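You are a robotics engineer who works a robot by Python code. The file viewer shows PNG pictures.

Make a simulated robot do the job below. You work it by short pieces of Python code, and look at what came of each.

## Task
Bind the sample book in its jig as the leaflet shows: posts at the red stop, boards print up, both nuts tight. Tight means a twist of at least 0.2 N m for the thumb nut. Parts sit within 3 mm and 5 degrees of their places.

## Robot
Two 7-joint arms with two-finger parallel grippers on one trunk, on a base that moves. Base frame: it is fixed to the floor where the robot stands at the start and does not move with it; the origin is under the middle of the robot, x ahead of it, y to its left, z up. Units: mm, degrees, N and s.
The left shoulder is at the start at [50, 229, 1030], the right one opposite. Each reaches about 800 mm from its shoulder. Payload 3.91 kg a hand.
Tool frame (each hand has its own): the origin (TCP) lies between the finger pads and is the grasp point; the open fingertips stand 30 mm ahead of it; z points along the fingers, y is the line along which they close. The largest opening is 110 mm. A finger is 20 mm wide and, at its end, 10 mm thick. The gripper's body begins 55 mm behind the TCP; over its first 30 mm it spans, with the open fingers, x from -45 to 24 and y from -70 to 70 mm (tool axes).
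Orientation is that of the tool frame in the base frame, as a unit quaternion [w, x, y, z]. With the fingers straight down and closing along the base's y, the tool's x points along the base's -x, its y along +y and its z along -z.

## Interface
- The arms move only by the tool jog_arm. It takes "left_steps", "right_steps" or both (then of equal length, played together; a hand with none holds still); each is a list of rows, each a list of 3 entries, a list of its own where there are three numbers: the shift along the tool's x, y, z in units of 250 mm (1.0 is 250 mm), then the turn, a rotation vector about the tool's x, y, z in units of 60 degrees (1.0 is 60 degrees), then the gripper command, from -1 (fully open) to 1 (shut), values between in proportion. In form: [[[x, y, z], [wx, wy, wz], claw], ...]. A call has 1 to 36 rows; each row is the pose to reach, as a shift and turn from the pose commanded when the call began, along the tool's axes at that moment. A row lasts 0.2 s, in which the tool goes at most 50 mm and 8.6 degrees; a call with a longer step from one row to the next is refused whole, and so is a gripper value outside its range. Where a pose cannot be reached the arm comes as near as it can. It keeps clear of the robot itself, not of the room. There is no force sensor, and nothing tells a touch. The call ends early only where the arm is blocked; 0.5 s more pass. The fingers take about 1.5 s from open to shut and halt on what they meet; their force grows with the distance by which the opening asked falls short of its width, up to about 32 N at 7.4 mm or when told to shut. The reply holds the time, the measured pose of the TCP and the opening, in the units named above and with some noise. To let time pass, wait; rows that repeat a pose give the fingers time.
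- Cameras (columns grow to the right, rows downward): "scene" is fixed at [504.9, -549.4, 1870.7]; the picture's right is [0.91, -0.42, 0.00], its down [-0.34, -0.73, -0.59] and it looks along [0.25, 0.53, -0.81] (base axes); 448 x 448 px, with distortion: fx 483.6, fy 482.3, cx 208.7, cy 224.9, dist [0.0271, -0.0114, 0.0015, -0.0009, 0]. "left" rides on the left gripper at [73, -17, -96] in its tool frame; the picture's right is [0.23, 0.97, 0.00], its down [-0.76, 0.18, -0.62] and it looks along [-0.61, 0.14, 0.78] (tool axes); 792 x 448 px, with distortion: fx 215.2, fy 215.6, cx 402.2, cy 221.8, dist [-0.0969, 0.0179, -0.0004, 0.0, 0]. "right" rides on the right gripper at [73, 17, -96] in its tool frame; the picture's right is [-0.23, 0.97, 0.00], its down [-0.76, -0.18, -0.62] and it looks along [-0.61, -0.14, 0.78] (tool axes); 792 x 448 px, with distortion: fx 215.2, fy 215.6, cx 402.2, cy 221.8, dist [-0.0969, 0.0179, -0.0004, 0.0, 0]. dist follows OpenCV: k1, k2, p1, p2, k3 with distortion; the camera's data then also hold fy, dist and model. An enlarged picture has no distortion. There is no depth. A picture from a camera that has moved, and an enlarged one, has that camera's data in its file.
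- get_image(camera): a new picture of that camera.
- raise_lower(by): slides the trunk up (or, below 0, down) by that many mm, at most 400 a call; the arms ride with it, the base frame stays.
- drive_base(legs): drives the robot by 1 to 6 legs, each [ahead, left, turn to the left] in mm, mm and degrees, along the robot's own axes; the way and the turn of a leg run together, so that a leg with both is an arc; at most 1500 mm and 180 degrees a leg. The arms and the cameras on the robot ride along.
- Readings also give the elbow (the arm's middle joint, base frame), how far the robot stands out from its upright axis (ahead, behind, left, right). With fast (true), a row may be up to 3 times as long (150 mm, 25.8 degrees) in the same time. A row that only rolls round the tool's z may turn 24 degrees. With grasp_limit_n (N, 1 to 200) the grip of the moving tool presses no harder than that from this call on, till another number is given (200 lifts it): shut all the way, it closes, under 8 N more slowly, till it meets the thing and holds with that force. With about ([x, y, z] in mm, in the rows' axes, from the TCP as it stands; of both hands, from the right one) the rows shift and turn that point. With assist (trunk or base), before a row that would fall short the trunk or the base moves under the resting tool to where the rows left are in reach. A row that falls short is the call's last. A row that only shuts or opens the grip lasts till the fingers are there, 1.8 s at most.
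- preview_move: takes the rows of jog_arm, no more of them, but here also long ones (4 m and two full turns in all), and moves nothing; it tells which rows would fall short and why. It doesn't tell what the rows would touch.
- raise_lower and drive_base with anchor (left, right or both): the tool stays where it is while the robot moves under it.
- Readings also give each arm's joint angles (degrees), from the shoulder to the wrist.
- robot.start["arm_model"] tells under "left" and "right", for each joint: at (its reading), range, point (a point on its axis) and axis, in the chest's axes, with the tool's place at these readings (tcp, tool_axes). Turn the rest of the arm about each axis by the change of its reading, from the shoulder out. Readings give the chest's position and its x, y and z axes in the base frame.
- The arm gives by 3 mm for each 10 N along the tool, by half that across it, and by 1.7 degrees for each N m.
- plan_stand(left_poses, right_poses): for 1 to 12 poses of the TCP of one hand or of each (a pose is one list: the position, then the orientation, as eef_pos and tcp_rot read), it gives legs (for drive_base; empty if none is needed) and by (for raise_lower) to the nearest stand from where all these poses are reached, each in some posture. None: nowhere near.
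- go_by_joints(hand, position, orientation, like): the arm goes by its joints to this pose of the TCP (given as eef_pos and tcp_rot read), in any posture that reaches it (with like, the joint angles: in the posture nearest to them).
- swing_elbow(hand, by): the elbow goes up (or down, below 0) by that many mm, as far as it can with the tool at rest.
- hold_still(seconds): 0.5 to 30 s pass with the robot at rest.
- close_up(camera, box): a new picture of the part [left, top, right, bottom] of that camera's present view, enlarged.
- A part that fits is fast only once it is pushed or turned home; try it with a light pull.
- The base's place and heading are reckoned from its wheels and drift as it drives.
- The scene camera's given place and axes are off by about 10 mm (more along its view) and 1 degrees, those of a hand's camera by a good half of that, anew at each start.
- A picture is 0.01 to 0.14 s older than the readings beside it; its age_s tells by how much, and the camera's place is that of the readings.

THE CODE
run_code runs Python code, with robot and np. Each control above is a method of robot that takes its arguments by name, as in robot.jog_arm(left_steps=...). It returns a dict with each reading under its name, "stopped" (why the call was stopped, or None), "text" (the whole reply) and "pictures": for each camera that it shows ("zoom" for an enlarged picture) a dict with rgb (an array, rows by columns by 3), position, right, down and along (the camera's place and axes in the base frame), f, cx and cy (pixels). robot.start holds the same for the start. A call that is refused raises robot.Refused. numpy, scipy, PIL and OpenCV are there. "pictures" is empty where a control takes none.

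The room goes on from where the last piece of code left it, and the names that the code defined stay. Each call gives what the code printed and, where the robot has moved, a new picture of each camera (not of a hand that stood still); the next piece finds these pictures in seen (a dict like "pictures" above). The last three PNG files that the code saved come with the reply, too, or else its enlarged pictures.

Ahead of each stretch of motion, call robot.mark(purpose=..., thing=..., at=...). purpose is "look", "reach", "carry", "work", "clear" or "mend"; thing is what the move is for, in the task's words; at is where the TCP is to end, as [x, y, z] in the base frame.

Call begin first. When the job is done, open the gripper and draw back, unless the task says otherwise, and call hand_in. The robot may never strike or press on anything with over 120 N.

Request:
begin()

```text
The code runs in /workdir/runs/start0.
time: 0.0
left_eef_pos: [493.6, 294.1, 1159.2]
left_tcp_rot: [0.0, -0.001, 1.0, 0.0]
left_width: 110.3
left_joint angles: [134.9, 34.9, -108.8, 59.7, -62.3, 115.2, -155.1]
left_elbow: [242.9, 390.4, 1216.6]
right_eef_pos: [407.2, -89.0, 1177.2]
right_tcp_rot: [-0.001, 0.001, 1.0, -0.001]
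right_width: 110.1
right_joint angles: [131.7, 20.4, -87.4, 74.3, -54.3, 115.2, -116.9]
right_elbow: [273.4, -313.5, 1227.4]
trunk travel left (down, up): [-250.0, 253.0]
robot x, y, heading: [-0.7, 0.6, 0.0]
stands out: [538.0, 295.0, 458.0, 382.0]
chest position: [0.9, 0.6, 1030.3]
chest axes: [[1.0, 0.0, 0.0], [0.0, 1.0, 0.0], [0.0, 0.0, 1.0]]
at 0 s; pictures: scene, right, left
```

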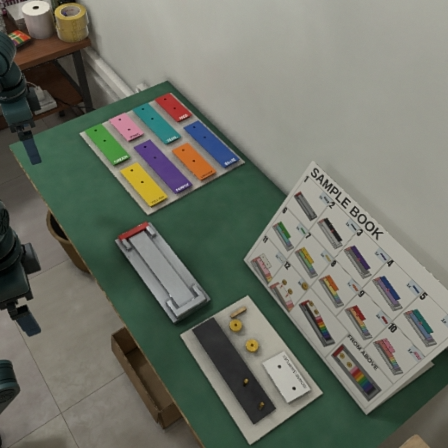

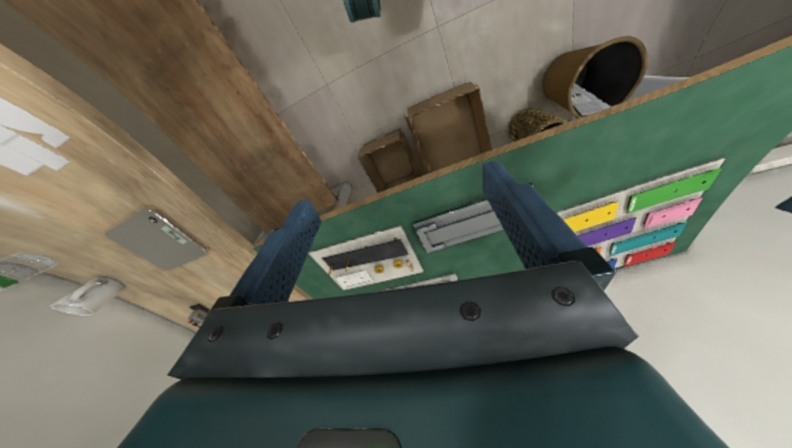

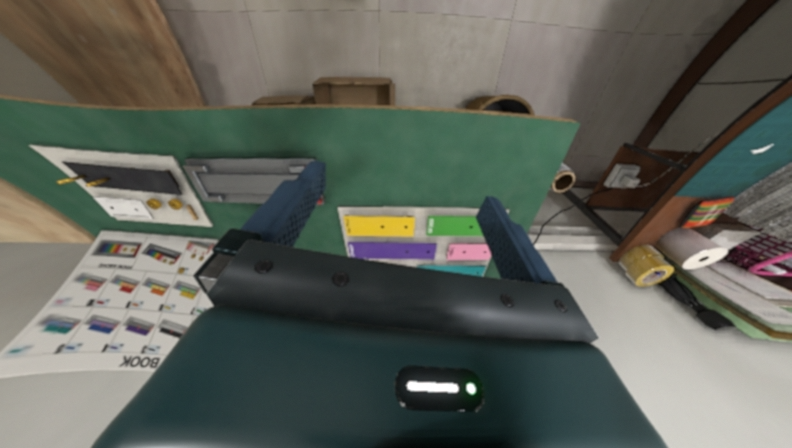

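```python
from PIL import Image
import cv2
def save(p,name):
    Image.fromarray(p['rgb'] if isinstance(p,dict) else p).save(name)
r=robot.close_up(camera='scene',box=[240,155,448,420]); z=r['pictures']['zoom']; print({k:v for k,v in z.items() if k!='rgb'}, z['rgb'].shape); save(z,'a.png')
r=robot.close_up(camera='scene',box=[170,285,335,448]); save(r['pictures']['zoom'],'b.png')
r=robot.close_up(camera='scene',box=[75,80,250,225]); save(r['pictures']['zoom'],'c.png')
print(robot.start.keys())
print(robot.start['arm_model'])
```

```text
{'position': array([ 504.9, -549.4, 1870.7]), 'right': array([ 0.9065, -0.4222,  0.    ]), 'down': array([-0.3412, -0.7327, -0.5888]), 'along': array([ 0.2486,  0.5338, -0.8083]), 'f': 819.0, 'cx': 40.6, 'cy': 118.6, 'age_s': 0.068} (448, 448, 3)
dict_keys(['stopped', 'text', 'time', 'left_eef_pos', 'left_tcp_rot', 'left_width', 'left_joint angles', 'left_elbow', 'right_eef_pos', 'right_tcp_rot', 'right_width', 'right_joint angles', 'right_elbow', 'trunk travel left (down, up)', 'robot x, y, heading', 'stands out', 'chest position', 'chest axes', 'pictures', 'arm_model'])
{'left': {'at': [134.91, 34.88, -108.79, 59.65, -62.27, 115.16, -155.09], 'range': [[-66.0, 170.0], [-23.0, 147.0], [-147.0, 147.0], [2.0, 144.0], [-164.0, 164.0], [-115.0, 115.0], [-172.0, 172.0]], 'point': [[50.0, 164.6, 0.0], [50.0, 229.0, 0.0], [104.0, 282.2, 53.9], [242.3, 390.8, 182.6], [324.9, 371.9, 231.9], [492.3, 294.1, 318.8], [492.4, 294.1, 263.8]], 'axis': [[0.0, -1.0, 0.0], [-0.706, 0.0, 0.7082], [-0.5809, -0.5719, -0.5792], [0.538, 0.2642, -0.8005], [-0.8206, 0.3813, -0.4257], [0.421, 0.9071, 0.0009], [-0.0009, -0.0006, 1.0]], 'slides': [False, False, False, False, False, False, False], 'tcp': [492.5, 294.2, 128.8], 'tool_axes': [[-1.0, -0.0003, -0.0009],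 [-0.0003, 1.0, 0.0006], [0.0009, 0.0006, -1.0]]}, 'right': {'at': [131.67, 20.41, -87.36, 74.27, -54.33, 115.16, -116.94], 'range': [[-66.0, 170.0], [-23.0, 147.0], [-147.0, 147.0], [2.0, 144.0], [-164.0, 164.0], [-115.0, 115.0], [-172.0, 172.0]], 'point': [[50.0, -164.6, 0.0], [50.0, -229.0, 0.0], [115.1, -261.4, 58.0], [271.6, -318.4, 198.5], [323.3, -252.7, 249.8], [407.1, -88.2, 336.6], [407.1, -88.2, 281.6]], 'axis': [[0.0, -1.0, 0.0], [0.6649, 0.0, -0.747], [0.7001, -0.3488, 0.6231], [-0.6762, -0.0432, 0.7355], [0.4108, 0.8066, 0.425], [-0.8911, 0.4537, 0.0003], [-0.0003, 0.0, -1.0]], 'slides': [False, False, False, False, False, False, False], 'tcp': [407.0, -88.2, 146.6], 'tool_axes': [[-1.0, 0.0007, 0.0003], [0.0007, 1.0, 0.0], [-0.0003, 0.0, -1.0]]}}
at 0 s; pictures: a.png, b.png, c.png
```

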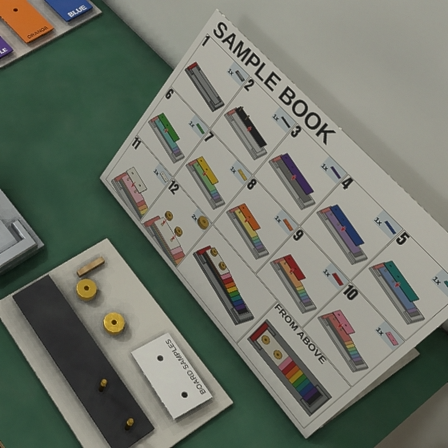

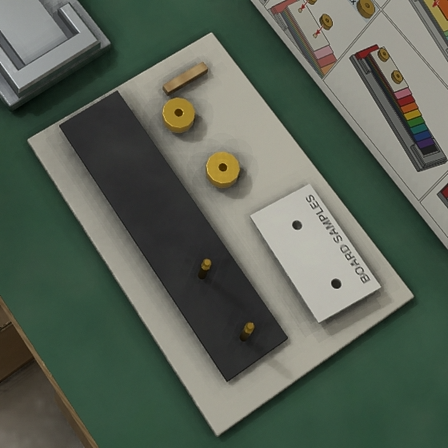

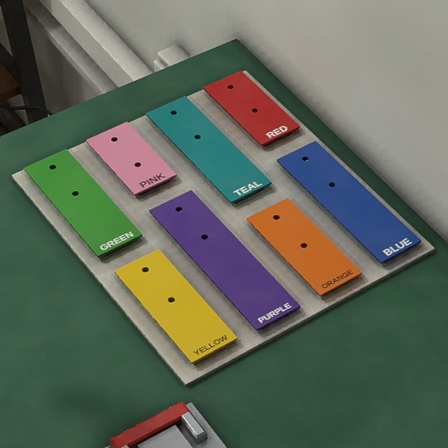

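```python
def zoom(cam,box,name=None,scale=2):
    z=robot.close_up(camera=cam,box=box)['pictures']['zoom']
    if name:
        im=Image.fromarray(z['rgb']); im=im.resize((im.width*scale,im.height*scale),Image.LANCZOS); im.save(name)
    return z
zoom('scene',[270,180,350,260],'a.png');zoom('scene',[335,225,448,338],'b.png');zoom('scene',[245,240,325,320],'c.png')
```

```text
at 0 s; pictures: a.png, b.png, c.png
```

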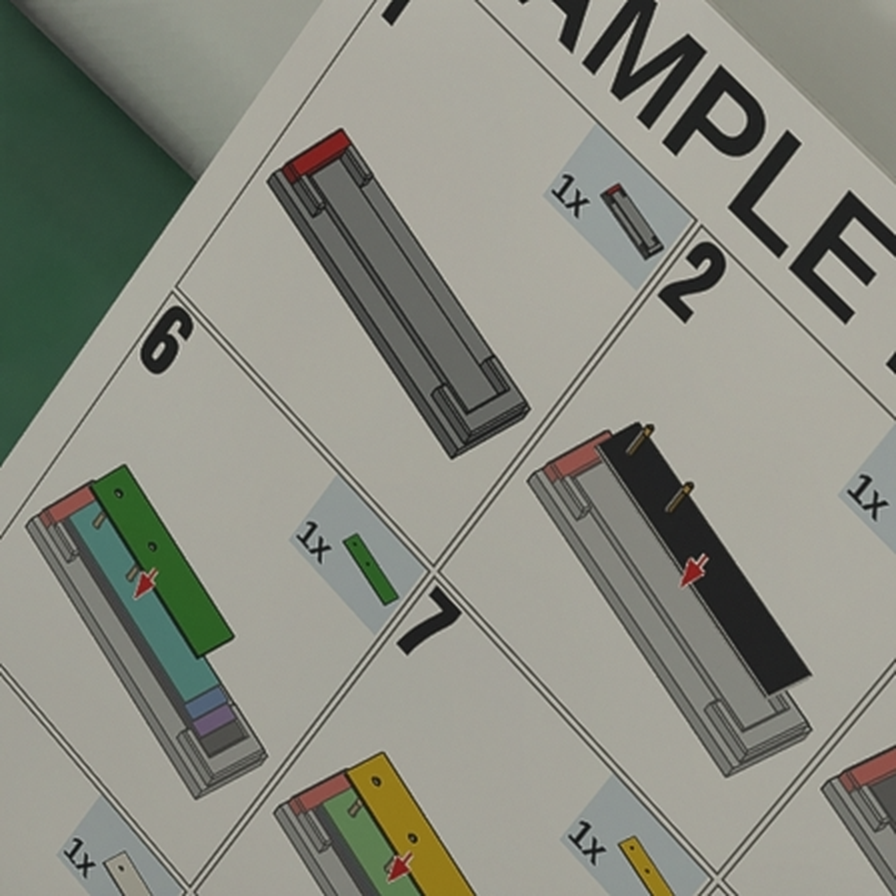

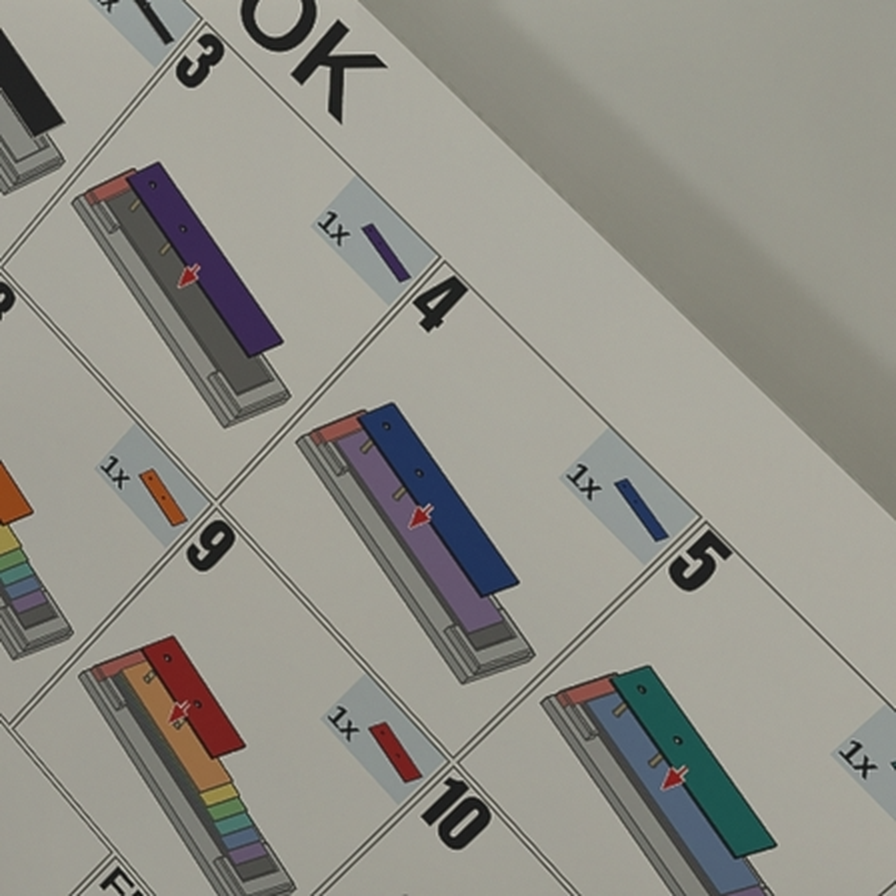

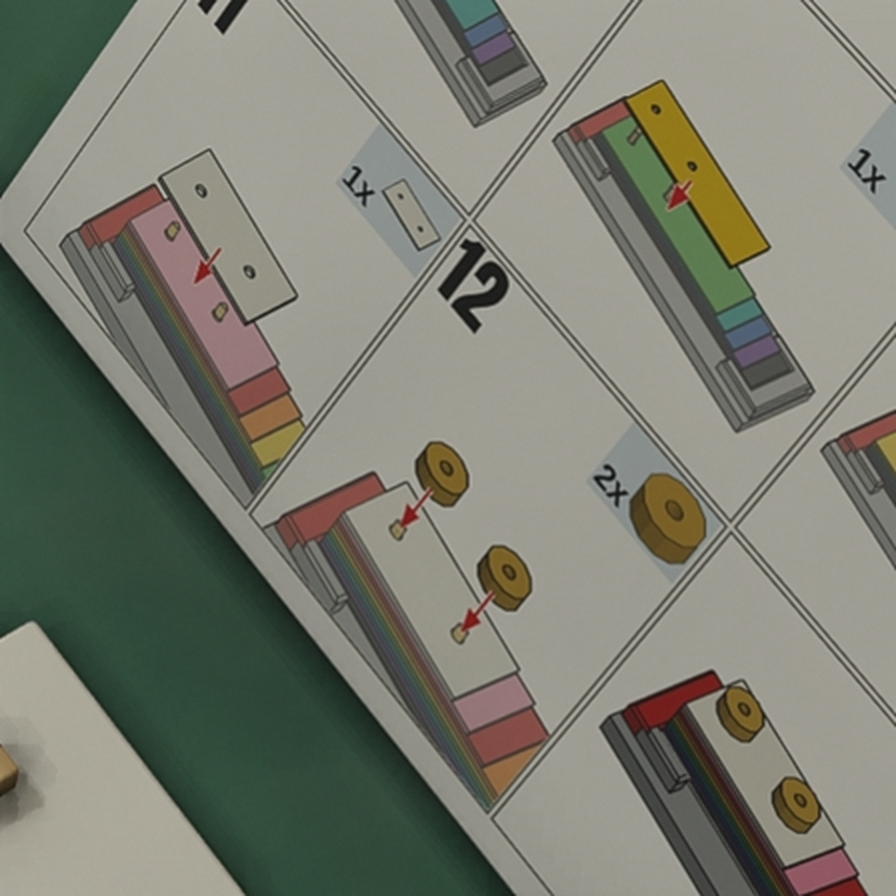

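```python
zoom('scene',[290,285,365,360],'a.png');zoom('scene',[320,325,400,405],'b.png');zoom('scene',[105,215,220,330],'c.png')
```

```text
at 0 s; pictures: a.png, b.png, c.png
```

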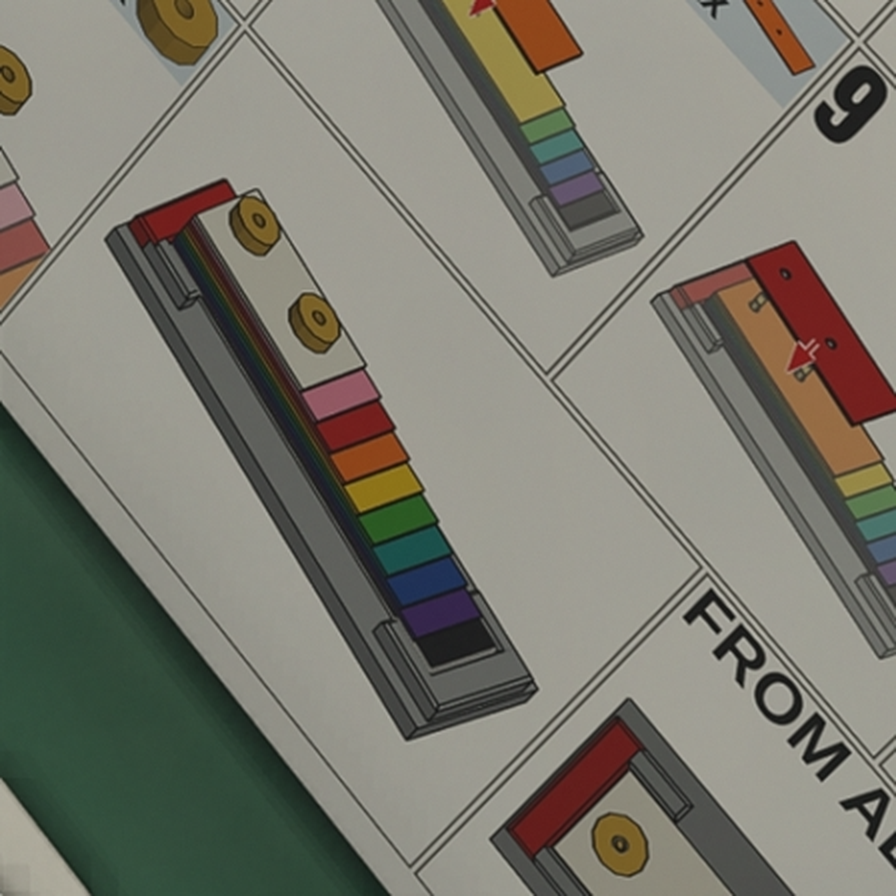

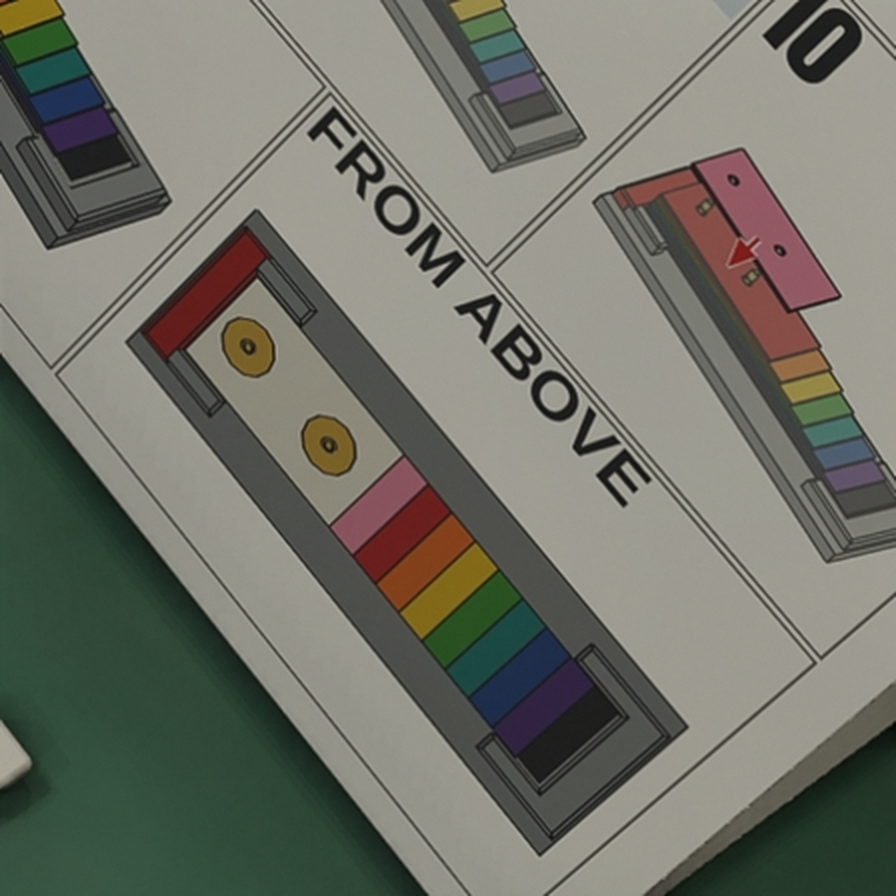

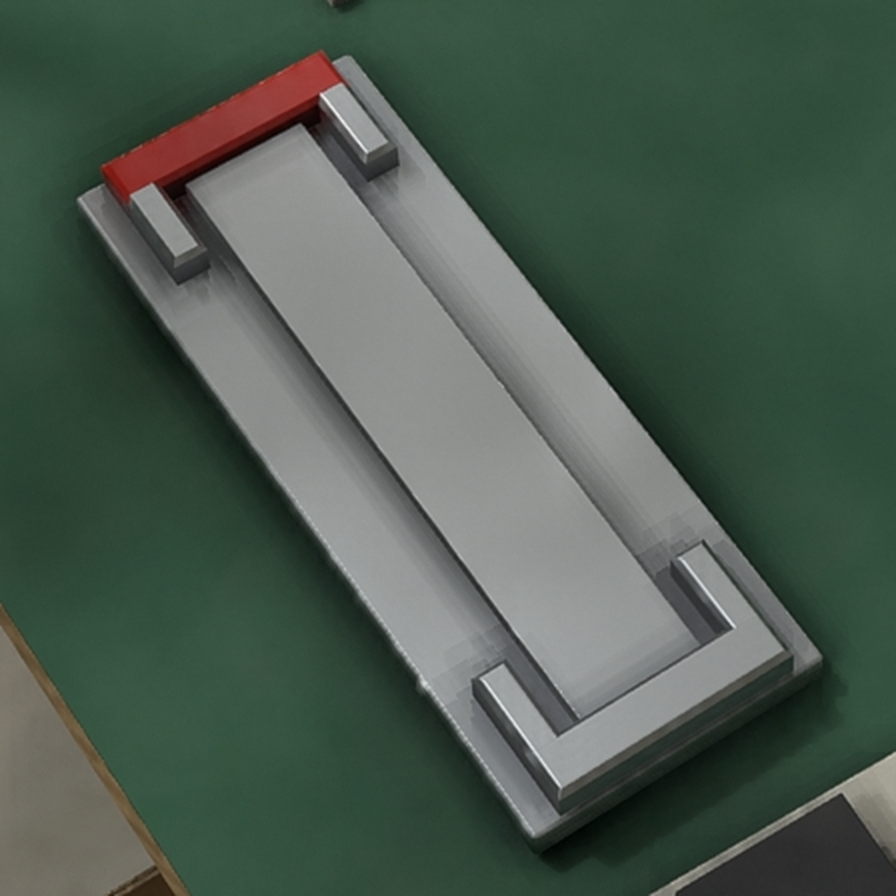

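```python
zoom('scene',[215,295,290,370],'a.png');zoom('scene',[235,345,320,430],'b.png');zoom('scene',[115,135,200,220],'c.png')
for k,v in robot.start['pictures'].items(): print(k,{a:b for a,b in v.items() if a!='rgb'})
```

```text
scene {'position': array([ 504.9, -549.4, 1870.7]), 'right': array([ 0.9065, -0.4222,  0.    ]), 'down': array([-0.3412, -0.7327, -0.5888]), 'along': array([ 0.2486,  0.5338, -0.8083]), 'f': 483.6, 'cx': 208.7, 'cy': 224.9, 'fy': 482.3, 'dist': array([ 0.0271, -0.0114,  0.0015, -0.0009,  0.    ]), 'model': 'radial', 'age_s': 0.068}
right {'position': array([ 334.4,  -74.3, 1273.2]), 'right': array([2.272e-01, 9.739e-01, 3.000e-04]), 'down': array([ 0.7614, -0.1778,  0.6235]), 'along': array([ 0.6072, -0.1414, -0.7818]), 'f': 215.2, 'cx': 402.2, 'cy': 221.8, 'fy': 215.6, 'dist': array([-0.0969,  0.0179, -0.0004,  0.    ,  0.    ]), 'model': 'radial', 'age_s': 0.017}
left {'position': array([ 419.6,  277.5, 1254. ]), 'right': array([-2.277e-01,  9.738e-01,  9.000e-04]), 'down': array([0.7611, 0.1773, 0.6239]), 'along': array([ 0.6074,  0.1427, -0.7815]), 'f': 215.2, 'cx': 402.2, 'cy': 221.8, 'fy': 215.6, 'dist': array([-0.0969,  0.0179, -0.0004,  0.    ,  0.    ]), 'model': 'radial', 'age_s': 0.032}
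at 0 s; pictures: a.png, b.png, c.png
```

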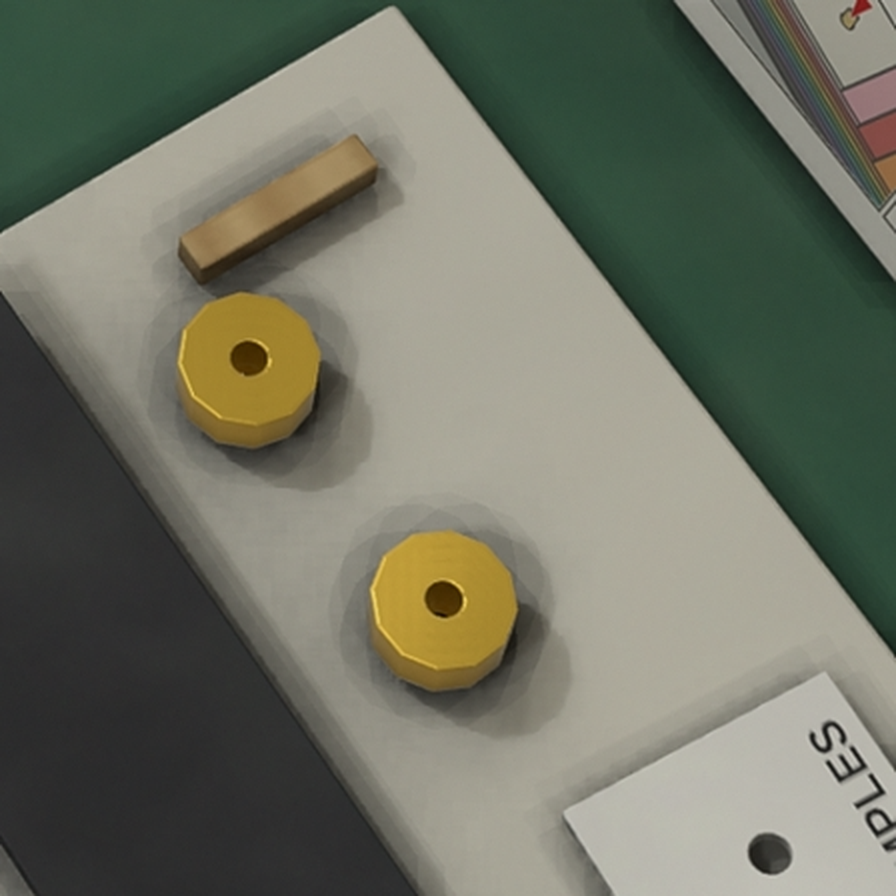

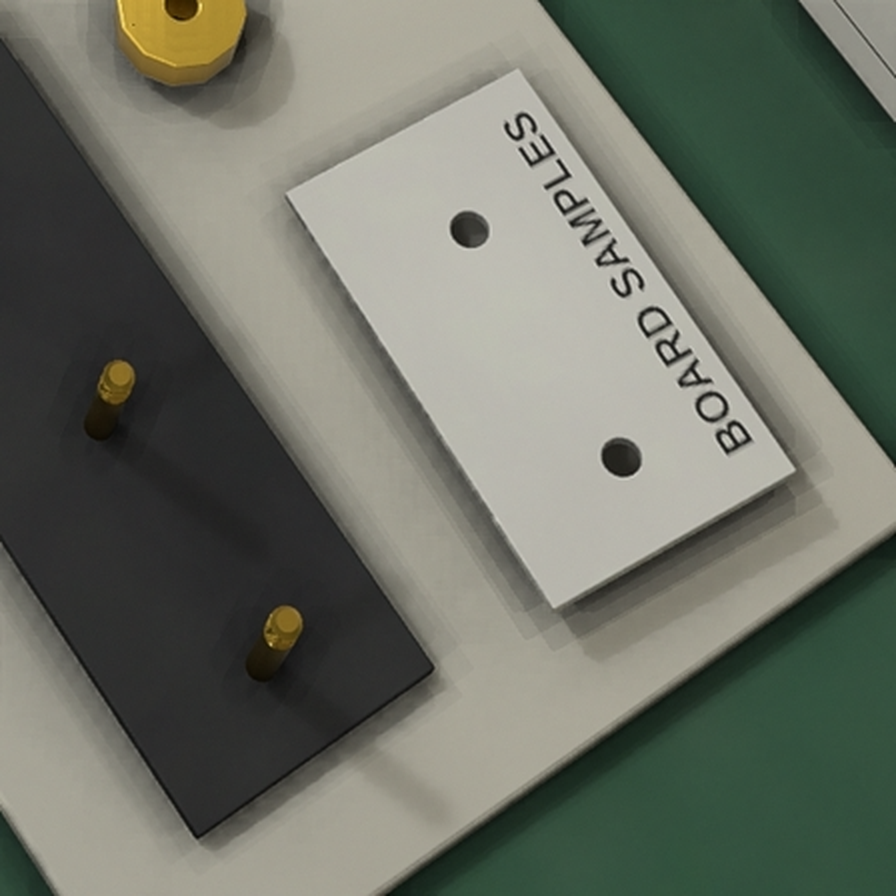

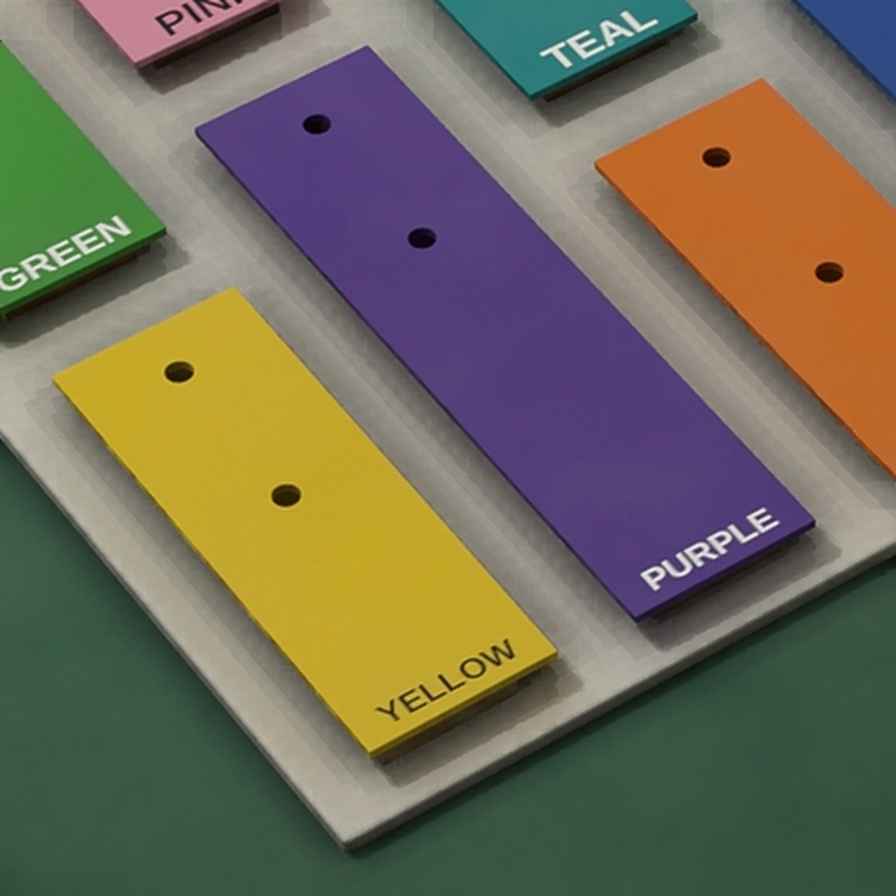

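```python
zoom('left',[20,100,220,300],'a.png');zoom('left',[330,170,510,350],'b.png');zoom('right',[300,190,440,330],'c.png')
```

```text
at 0 s; pictures: a.png, b.png, c.png
```

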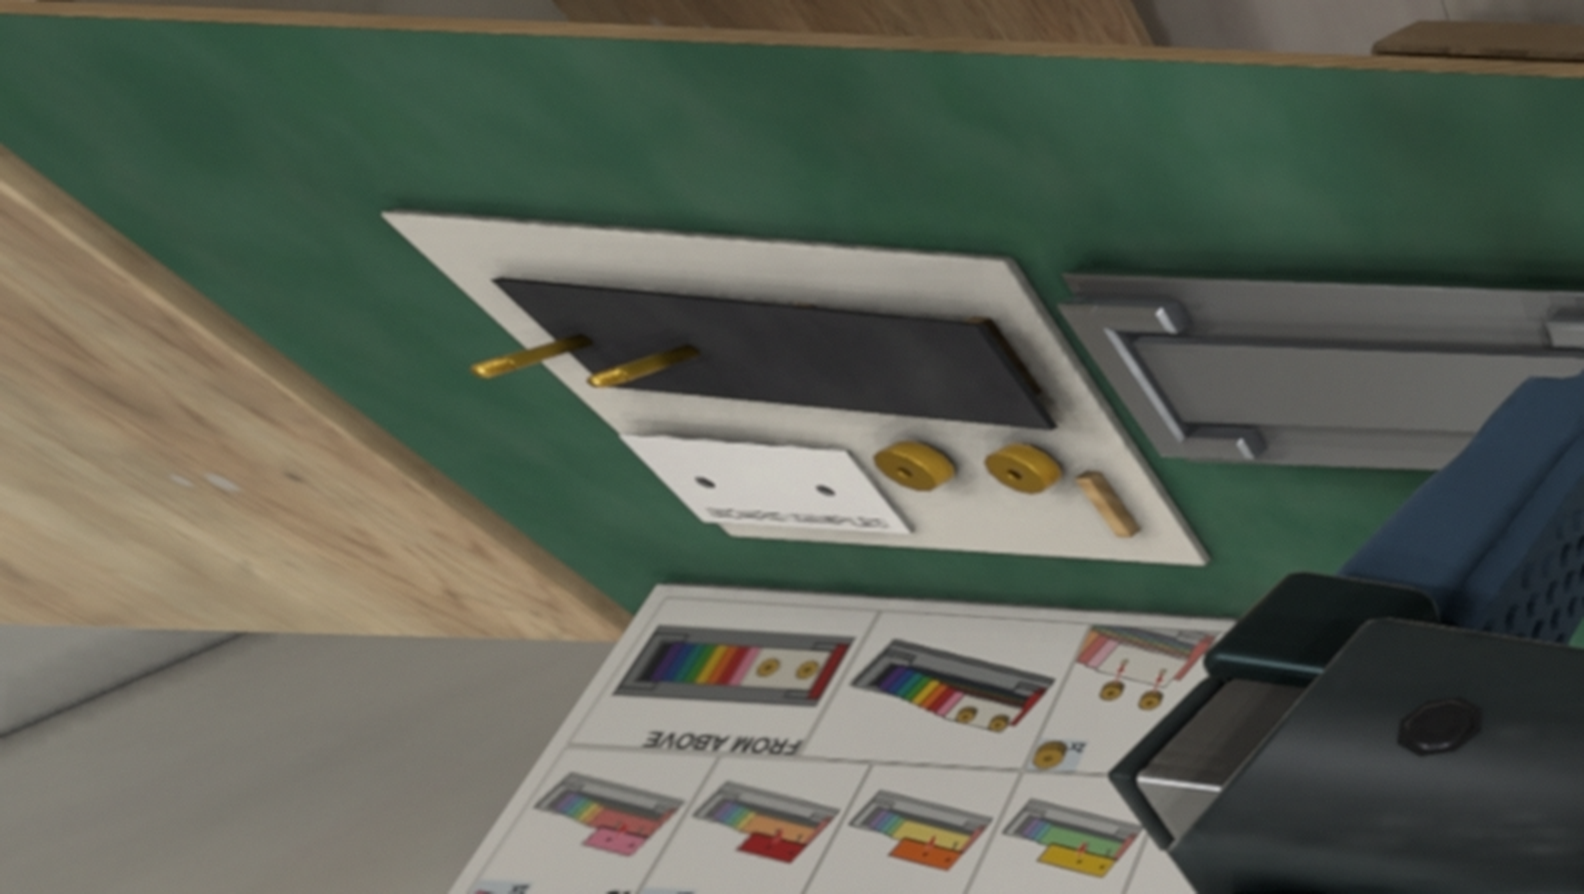

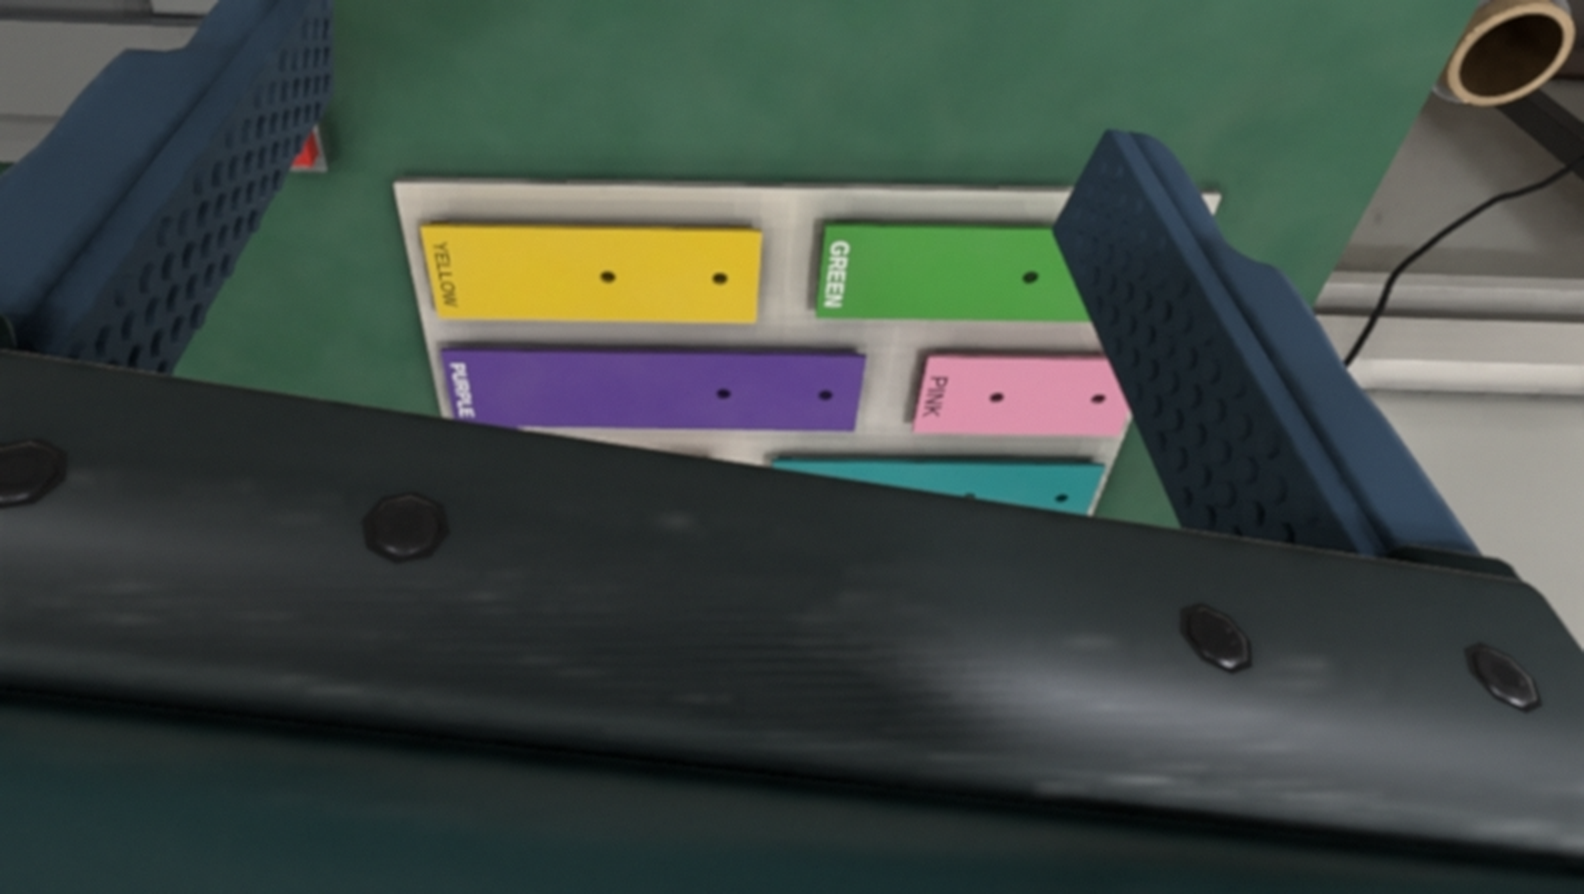

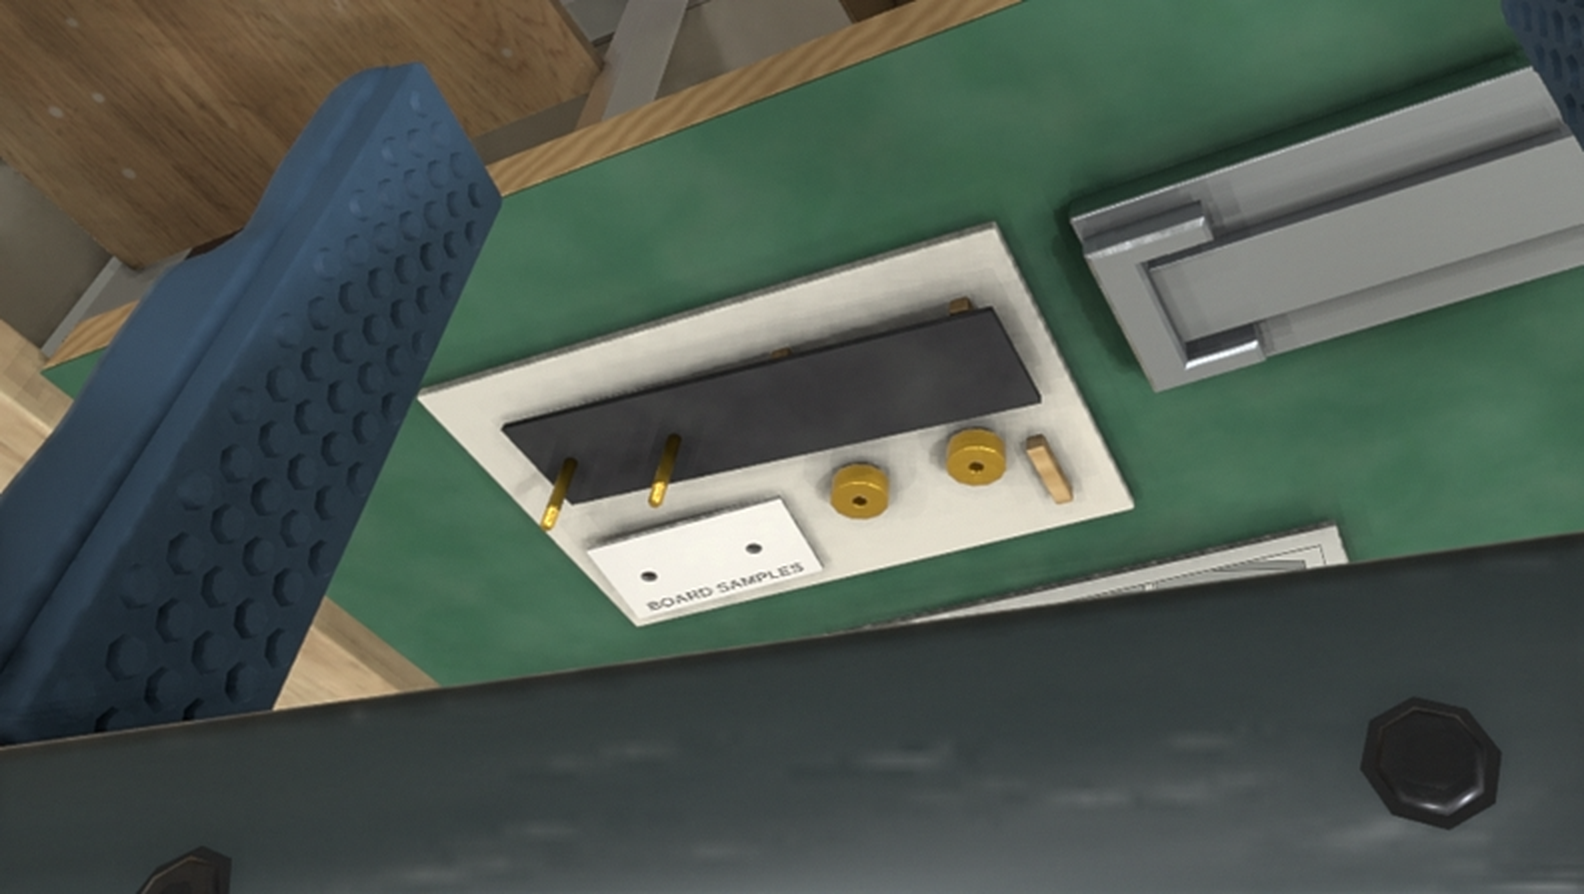

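```python
from scipy.spatial.transform import Rotation as Rot
from scipy.optimize import least_squares
np.set_printoptions(precision=2,suppress=True,linewidth=150)
def camR(p): return np.array([p['right'],p['down'],p['along']]).T
def ray(p,uv,s=1):
    u=(uv[0]+0.5)/s-0.5; v=(uv[1]+0.5)/s-0.5
    if 'dist' in p and np.any(p['dist']):
        K=np.array([[p['f'],0,p['cx']],[0,p.get('fy',p['f']),p['cy']],[0,0,1]])
        x,y=cv2.undistortPointsIter(np.array([[[u,v]]],float),K,np.array(p['dist']),None,None,(3,100,1e-9))[0,0]
    else: x=(u-p['cx'])/p['f']; y=(v-p['cy'])/p.get('fy',p['f'])
    d=camR(p)@np.array([x,y,1.]); return np.array(p['position'],float),d/np.linalg.norm(d)
def tri(rays):
    A=np.zeros((3,3));b=np.zeros(3)
    for o,d in rays:
        M=np.eye(3)-np.outer(d,d);A+=M;b+=M@o
    X=np.linalg.solve(A,b)
    return X,[float(np.round(np.linalg.norm(np.cross(X-o,d)),1)) for o,d in rays]
def onz(r,z):
    o,d=r; return o+d*(z-o[2])/d[2]
S1=zoom('scene',[215,295,290,370]);S2=zoom('scene',[235,345,320,430]);S3=zoom('scene',[115,135,200,220]);S4=zoom('scene',[105,215,220,330])
L1=zoom('left',[20,100,220,300]);L2=zoom('left',[330,170,510,350]);R1=zoom('right',[300,190,440,330])
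for z in (S1,L1,L2,R1): print({k:v for k,v in z.items() if k!='rgb'})
obs={'nut1':[(S1,(249,357)),(R1,(976,466)),(L1,(1013,474))],
'nut2':[(S1,(444,598)),(R1,(859,500)),(L1,(904,472))],
'ch1':[(S2,(469,229)),(R1,(754,548)),(L1,(825,490))],
'ch2':[(S2,(621,457)),(R1,(649,576)),(L1,(705,482))],
'pt1':[(S2,(119,373)),(R1,(654,503)),(L1,(592,381))],
'pt2':[(S2,(286,620)),(R1,(547,525)),(L1,(477,372))],
'cc1':[(S2,(286,195)),(R1,(780,499)),(L1,(847,451))],
'cc2':[(S2,(520,69)),(R1,(826,568)),(L1,(912,532))],
'cc3':[(S2,(796,470)),(R1,(637,622))],
'cc4':[(S2,(555,608)),(R1,(588,550)),(L1,(620,436))],
'bb1':[(S2,(197,838)),(R1,(503,429)),(L1,(495,281))],
'trayc':[(S1,(396,6)),(R1,(1134,506)),(L1,(1207,564))],
'yh1':[(S3,(179,371)),(L2,(720,278))],'yh2':[(S3,(286,495)),(L2,(608,276))],
'ph1':[(S3,(316,124)),(L2,(825,395))],'ph2':[(S3,(422,238)),(L2,(723,394))],
'yc1':[(S3,(53,378)),(L2,(762,233))],'yc2':[(S3,(234,288)),(L2,(755,322))],'yc3':[(S3,(558,653)),(L2,(438,318))],'yc4':[(S3,(371,752)),(L2,(421,228))],
'tray2':[(S3,(346,845)),(L2,(395,183))],
'jig':[(S4,(537,838)),(R1,(1071,218)),(L1,(1062,275))],
}
for k,v in obs.items():
    print(k,*tri([ray(p,uv,2) for p,uv in v]))
```

```text
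{'position': array([ 504.9, -549.4, 1870.7]), 'right': array([ 0.91, -0.42,  0.  ]), 'down': array([-0.34, -0.73, -0.59]), 'along': array([ 0.25,  0.53, -0.81]), 'f': 2892.6, 'cx': -37.6, 'cy': -419.6, 'age_s': 0.068}
{'position': array([ 419.6,  277.5, 1254. ]), 'right': array([-0.23,  0.97,  0.  ]), 'down': array([0.76, 0.18, 0.62]), 'along': array([ 0.61,  0.14, -0.78]), 'f': 419.1, 'cx': 1001.7, 'cy': 271.7, 'age_s': 0.032}
{'position': array([ 419.6,  277.5, 1254. ]), 'right': array([-0.23,  0.97,  0.  ]), 'down': array([0.76, 0.18, 0.62]), 'along': array([ 0.61,  0.14, -0.78]), 'f': 508.7, 'cx': 350.0, 'cy': 125.7, 'age_s': 0.032}
{'position': array([ 334.4,  -74.3, 1273.2]), 'right': array([0.23, 0.97, 0.  ]), 'down': array([ 0.76, -0.18,  0.62]), 'along': array([ 0.61, -0.14, -0.78]), 'f': 659.6, 'cx': 500.6, 'cy': 99.5, 'age_s': 0.017}
nut1 [ 758.12 -173.39  898.09] [13.5, 13.0, 15.8]
nut2 [ 769.07 -228.44  897.67] [13.8, 13.3, 16.9]
ch1 [ 801.09 -289.63  888.65] [14.1, 13.7, 17.6]
ch2 [ 804.09 -341.51  893.3 ] [14.3, 14.0, 18.4]
pt1 [ 717.26 -296.8   926.29] [13.7, 13.2, 17.1]
pt2 [ 725.14 -348.06  922.86] [14.2, 13.0, 18.1]
cc1 [ 772.96 -267.77  885.73] [14.5, 13.8, 17.6]
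cc2 [ 827.39 -264.11  885.38] [13.7, 13.3, 16.8]
cc3 [ 812.67 -361.31  917.39] [3.1, 3.1]
cc4 [ 778.42 -360.74  894.51] [14.7, 13.4, 18.7]
bb1 [ 701.04 -367.62  886.65] [15.9, 13.2, 19.2]
trayc [ 820.09 -113.79  881.93] [13.2, 13.6, 15.5]
yh1 [696.64 348.9  904.49] [6.6, 6.6]
yh2 [708.11 300.25 901.91] [7.3, 7.3]
ph1 [758.4  416.83 905.15] [5.7, 5.7]
ph2 [770.12 368.22 903.13] [6.5, 6.5]
yc1 [666.86 359.91 905.33] [7.2, 7.2]
yc2 [719.16 370.88 904.24] [6.5, 6.5]
yc3 [752.99 227.24 898.18] [8.5, 8.5]
yc4 [700.29 216.55 899.  ] [8.8, 8.8]
tray2 [687.59 201.96 886.46] [9.4, 9.4]
jig [ 640.65 -109.38  888.99] [14.3, 11.8, 14.5]
at 0 s; pictures: 021_zoom.png, 022_zoom.png, 023_zoom.png
```

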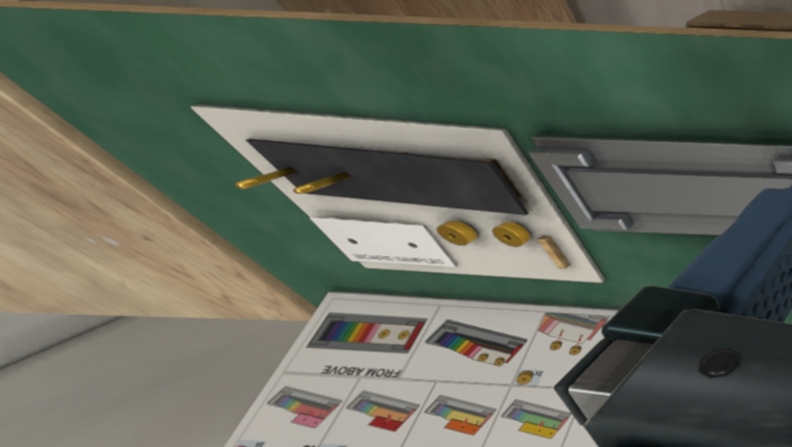

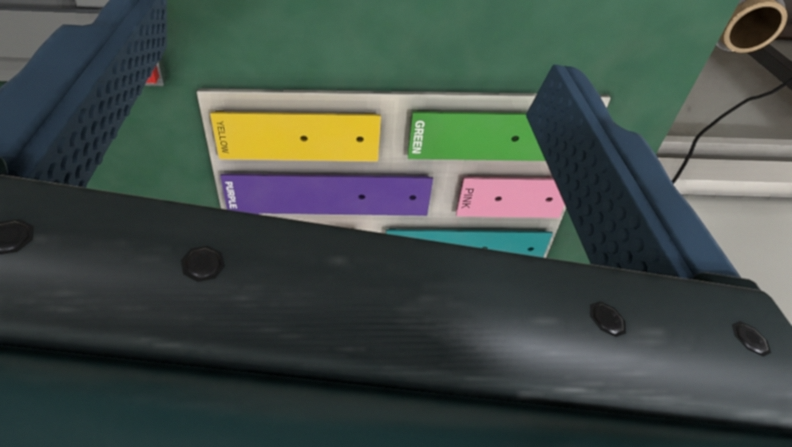

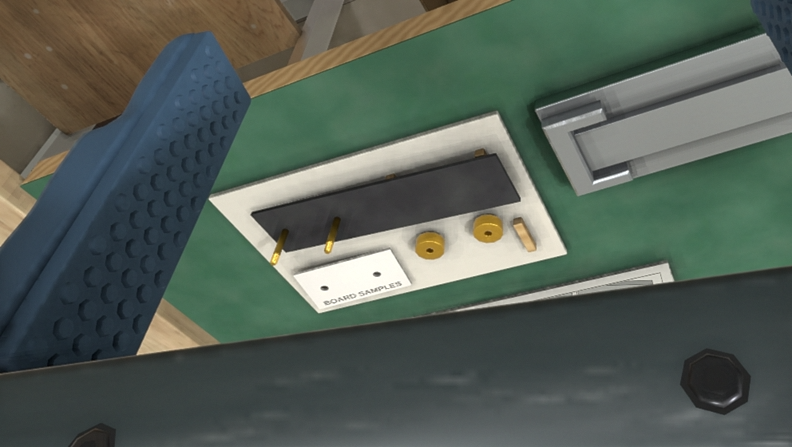

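```python
for i in range(6):
    r=robot.get_image(camera='right')
    p=r['pictures']['right']
    print({k:v for k,v in r.items() if k not in('pictures',)} if i==0 else '', np.round(p['position'],3), np.array2string(p['along'],precision=5))
for i in range(3):
    r=robot.get_image(camera='left')
    p=r['pictures']['left']
    print(np.round(p['position'],3), np.array2string(p['along'],precision=5))
print([m for m in dir(robot) if not m.startswith('_')])
print(robot.start['text'])
import inspect
for m in ['jog_arm','preview_move','plan_stand','go_by_joints','mark','drive_base']:
    try: print(m, inspect.signature(getattr(robot,m)), getattr(robot,m).__doc__)
    except Exception as e: print(m,e)
```

```text
{'stopped': None, 'text': 'taken', 'taken': ''} [ 334.4  -74.3 1273.2] [ 0.6072 -0.1414 -0.7818]
 [ 334.4  -74.3 1273.2] [ 0.6072 -0.1414 -0.7818]
 [ 334.4  -74.3 1273.2] [ 0.6072 -0.1414 -0.7818]
 [ 334.4  -74.3 1273.2] [ 0.6072 -0.1414 -0.7818]
 [ 334.4  -74.3 1273.2] [ 0.6072 -0.1414 -0.7818]
 [ 334.4  -74.3 1273.2] [ 0.6072 -0.1414 -0.7818]
[ 419.6  277.5 1254. ] [ 0.6074  0.1427 -0.7815]
[ 419.6  277.5 1254. ] [ 0.6074  0.1427 -0.7815]
[ 419.6  277.5 1254. ] [ 0.6074  0.1427 -0.7815]
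['Refused', 'start']
time: 0.0
left_eef_pos: [493.6, 294.1, 1159.2]
left_tcp_rot: [0.0, -0.001, 1.0, 0.0]
left_width: 110.3
left_joint angles: [134.9, 34.9, -108.8, 59.7, -62.3, 115.2, -155.1]
left_elbow: [242.9, 390.4, 1216.6]
right_eef_pos: [407.2, -89.0, 1177.2]
right_tcp_rot: [-0.001, 0.001, 1.0, -0.001]
right_width: 110.1
right_joint angles: [131.7, 20.4, -87.4, 74.3, -54.3, 115.2, -116.9]
right_elbow: [273.4, -313.5, 1227.4]
trunk travel left (down, up): [-250.0, 253.0]
robot x, y, heading: [-0.7, 0.6, 0.0]
stands out: [538.0, 295.0, 458.0, 382.0]
chest position: [0.9, 0.6, 1030.3]
chest axes: [[1.0, 0.0, 0.0], [0.0, 1.0, 0.0], [0.0, 0.0, 1.0]]
jog_arm (**given) None
preview_move (**given) None
plan_stand (**given) None
go_by_joints (**given) None
mark (**given) None
drive_base (**given) None
at 0 s; pictures: none, as the robot has not moved
```

```python
def corr(p,d):
    q=dict(p); Rm=camR(p)@Rot.from_rotvec(np.radians(d[3:6])).as_matrix()
    q['position']=np.array(p['position'])+camR(p)@d[:3]; q['right'],q['down'],q['along']=Rm.T
    return q
def proj(p,X,s=1):
    c=(np.atleast_2d(X)-p['position'])@camR(p); x=c[:,0]/c[:,2]; y=c[:,1]/c[:,2]
    if 'dist' in p and np.any(p['dist']):
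        k1,k2,p1,p2,k3=p['dist']; r2=x*x+y*y; k=1+k1*r2+k2*r2**2+k3*r2**3
        x,y=x*k+2*p1*x*y+p2*(r2+2*x*x), y*k+p1*(r2+2*y*y)+2*p2*x*y
    uv=np.stack([p['f']*x+p['cx'],p.get('fy',p['f'])*y+p['cy']],1)
    uv=(uv+0.5)*s-0.5
    return uv[0] if np.ndim(X)==1 else uv
which={id(S1):0,id(S2):0,id(S3):0,id(S4):0,id(L1):1,id(L2):1,id(R1):2}
names=[k for k in obs]
X0=np.array([tri([ray(p,uv,2) for p,uv in obs[k]])[0] for k in names])
def res(v):
    D=v[:18].reshape(3,6); X=v[18:].reshape(-1,3); out=[]
    for k,x in zip(names,X):
        for p,uv in obs[k]: out+=list((proj(corr(p,D[which[id(p)]]),x,2)-uv)/1.5)
    out+=list(D[0]/[10,10,15,1,1,1])+list(D[1]/[5,5,5,.6,.6,.6])+list(D[2]/[5,5,5,.6,.6,.6])
    P=dict(zip(names,X))
    g=[P[k][2] for k in('yh1','yh2','ph1','ph2','yc1','yc2','yc3','yc4','ch1','ch2','cc1','cc2','cc3','cc4')]
    out+=list((np.array(g)-np.mean(g))/0.7)
    return np.array(out)
sol=least_squares(res,np.r_[np.zeros(18),X0.ravel()],loss='soft_l1')
D0=sol.x[:18].reshape(3,6);print(D0, np.sqrt(np.mean(sol.fun**2)))
for k,x in zip(names,sol.x[18:].reshape(-1,3)): print(k,x)
sc=corr(robot.start['pictures']['scene'],D0[0]); lc=corr(robot.start['pictures']['left'],D0[1]); rc=corr(robot.start['pictures']['right'],D0[2])
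zt=sol.x[18:].reshape(-1,3)[names.index('trayc')][2]-4
print('table',[onz(ray(sc,u),zt) for u in[(10,147),(200,440),(166,82),(390,447)]])
print('leaflet',[onz(ray(sc,u),zt) for u in[(244,260),(366,414)]])
print('boxes',[onz(ray(sc,u),0) for u in[(112,365),(160,428),(50,240),(75,270)]])
print('boxes R',[tri([ray(rc,a),ray(lc,b)]) for a,b in [((405,108),(314,80)),((473,83),(392,78))]])
print('wood table R',[onz(ray(rc,u),zt) for u in[(255,245),(90,90),(0,15)]])
print('base part',[onz(ray(rc,u),z) for u in[(362,20)] for z in (0,100,200,300)])
```

```text
[[ 3.68  2.85  5.12  0.34  0.67 -0.59]
 [-1.03  0.17 -6.04  0.38 -0.86  0.25]
 [ 2.62 -0.81  2.55  0.21  0.52 -0.02]] 1.2837040137234226
nut1 [ 762.54 -177.23  899.22]
nut2 [ 773.18 -232.19  899.17]
ch1 [ 804.95 -293.46  890.86]
ch2 [ 807.79 -345.18  895.21]
pt1 [ 721.05 -300.22  928.33]
pt2 [ 728.51 -351.49  925.12]
cc1 [ 776.62 -271.63  887.82]
cc2 [ 831.51 -268.35  887.62]
cc3 [ 835.9  -361.62  897.76]
cc4 [ 781.85 -364.39  896.39]
bb1 [ 704.   -370.98  888.16]
trayc [ 825.18 -117.81  882.44]
yh1 [711.96 347.3  892.82]
yh2 [722.36 295.97 892.82]
ph1 [775.78 417.55 892.84]
ph2 [786.44 366.22 892.93]
yc1 [681.76 358.99 892.46]
yc2 [735.06 369.72 892.62]
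yc3 [765.8  219.66 892.89]
yc4 [712.44 209.08 893.  ]
tray2 [699.15 193.99 880.91]
jig [ 644.76 -112.95  889.92]
table [array([431.1 , 584.9 , 878.44]), array([ 599.91, -351.1 ,  878.44]), array([945.36, 681.9 , 878.44]), array([ 921.74, -511.55,  878.44])]
leaflet [array([862.06, -27.03, 878.44]), array([ 916.3 , -443.45,  878.44])]
boxes [array([480.62, 220.68,   0.  ]), array([565.96, -75.77,   0.  ]), array([406.1 , 908.98,   0.  ]), array([466.65, 703.19,   0.  ])]
boxes R [(array([545.88, -95.99, 172.63]), [18.3, 18.3]), (array([492.79, 236.29, 135.21]), [0.0, 0.0])]
wood table R [array([ 627.18, -536.33,  878.44]), array([ 242.19, -590.75,  878.44]), array([ 171.66, -586.78,  878.44])]
base part [array([ 140.73, -205.29,    0.  ]), array([ 156.09, -194.8 ,  100.  ]), array([ 171.45, -184.31,  200.  ]), array([ 186.81, -173.81,  300.  ])]
at 0 s; pictures: none, as the robot has not moved
```

```python
RF=zoom('right',[320,0,700,215],'a.png');LF=zoom('left',[220,0,600,215],'b.png');SF=zoom('scene',[0,200,248,448],'c.png')
```

```text
at 0 s; pictures: a.png, b.png, c.png
```

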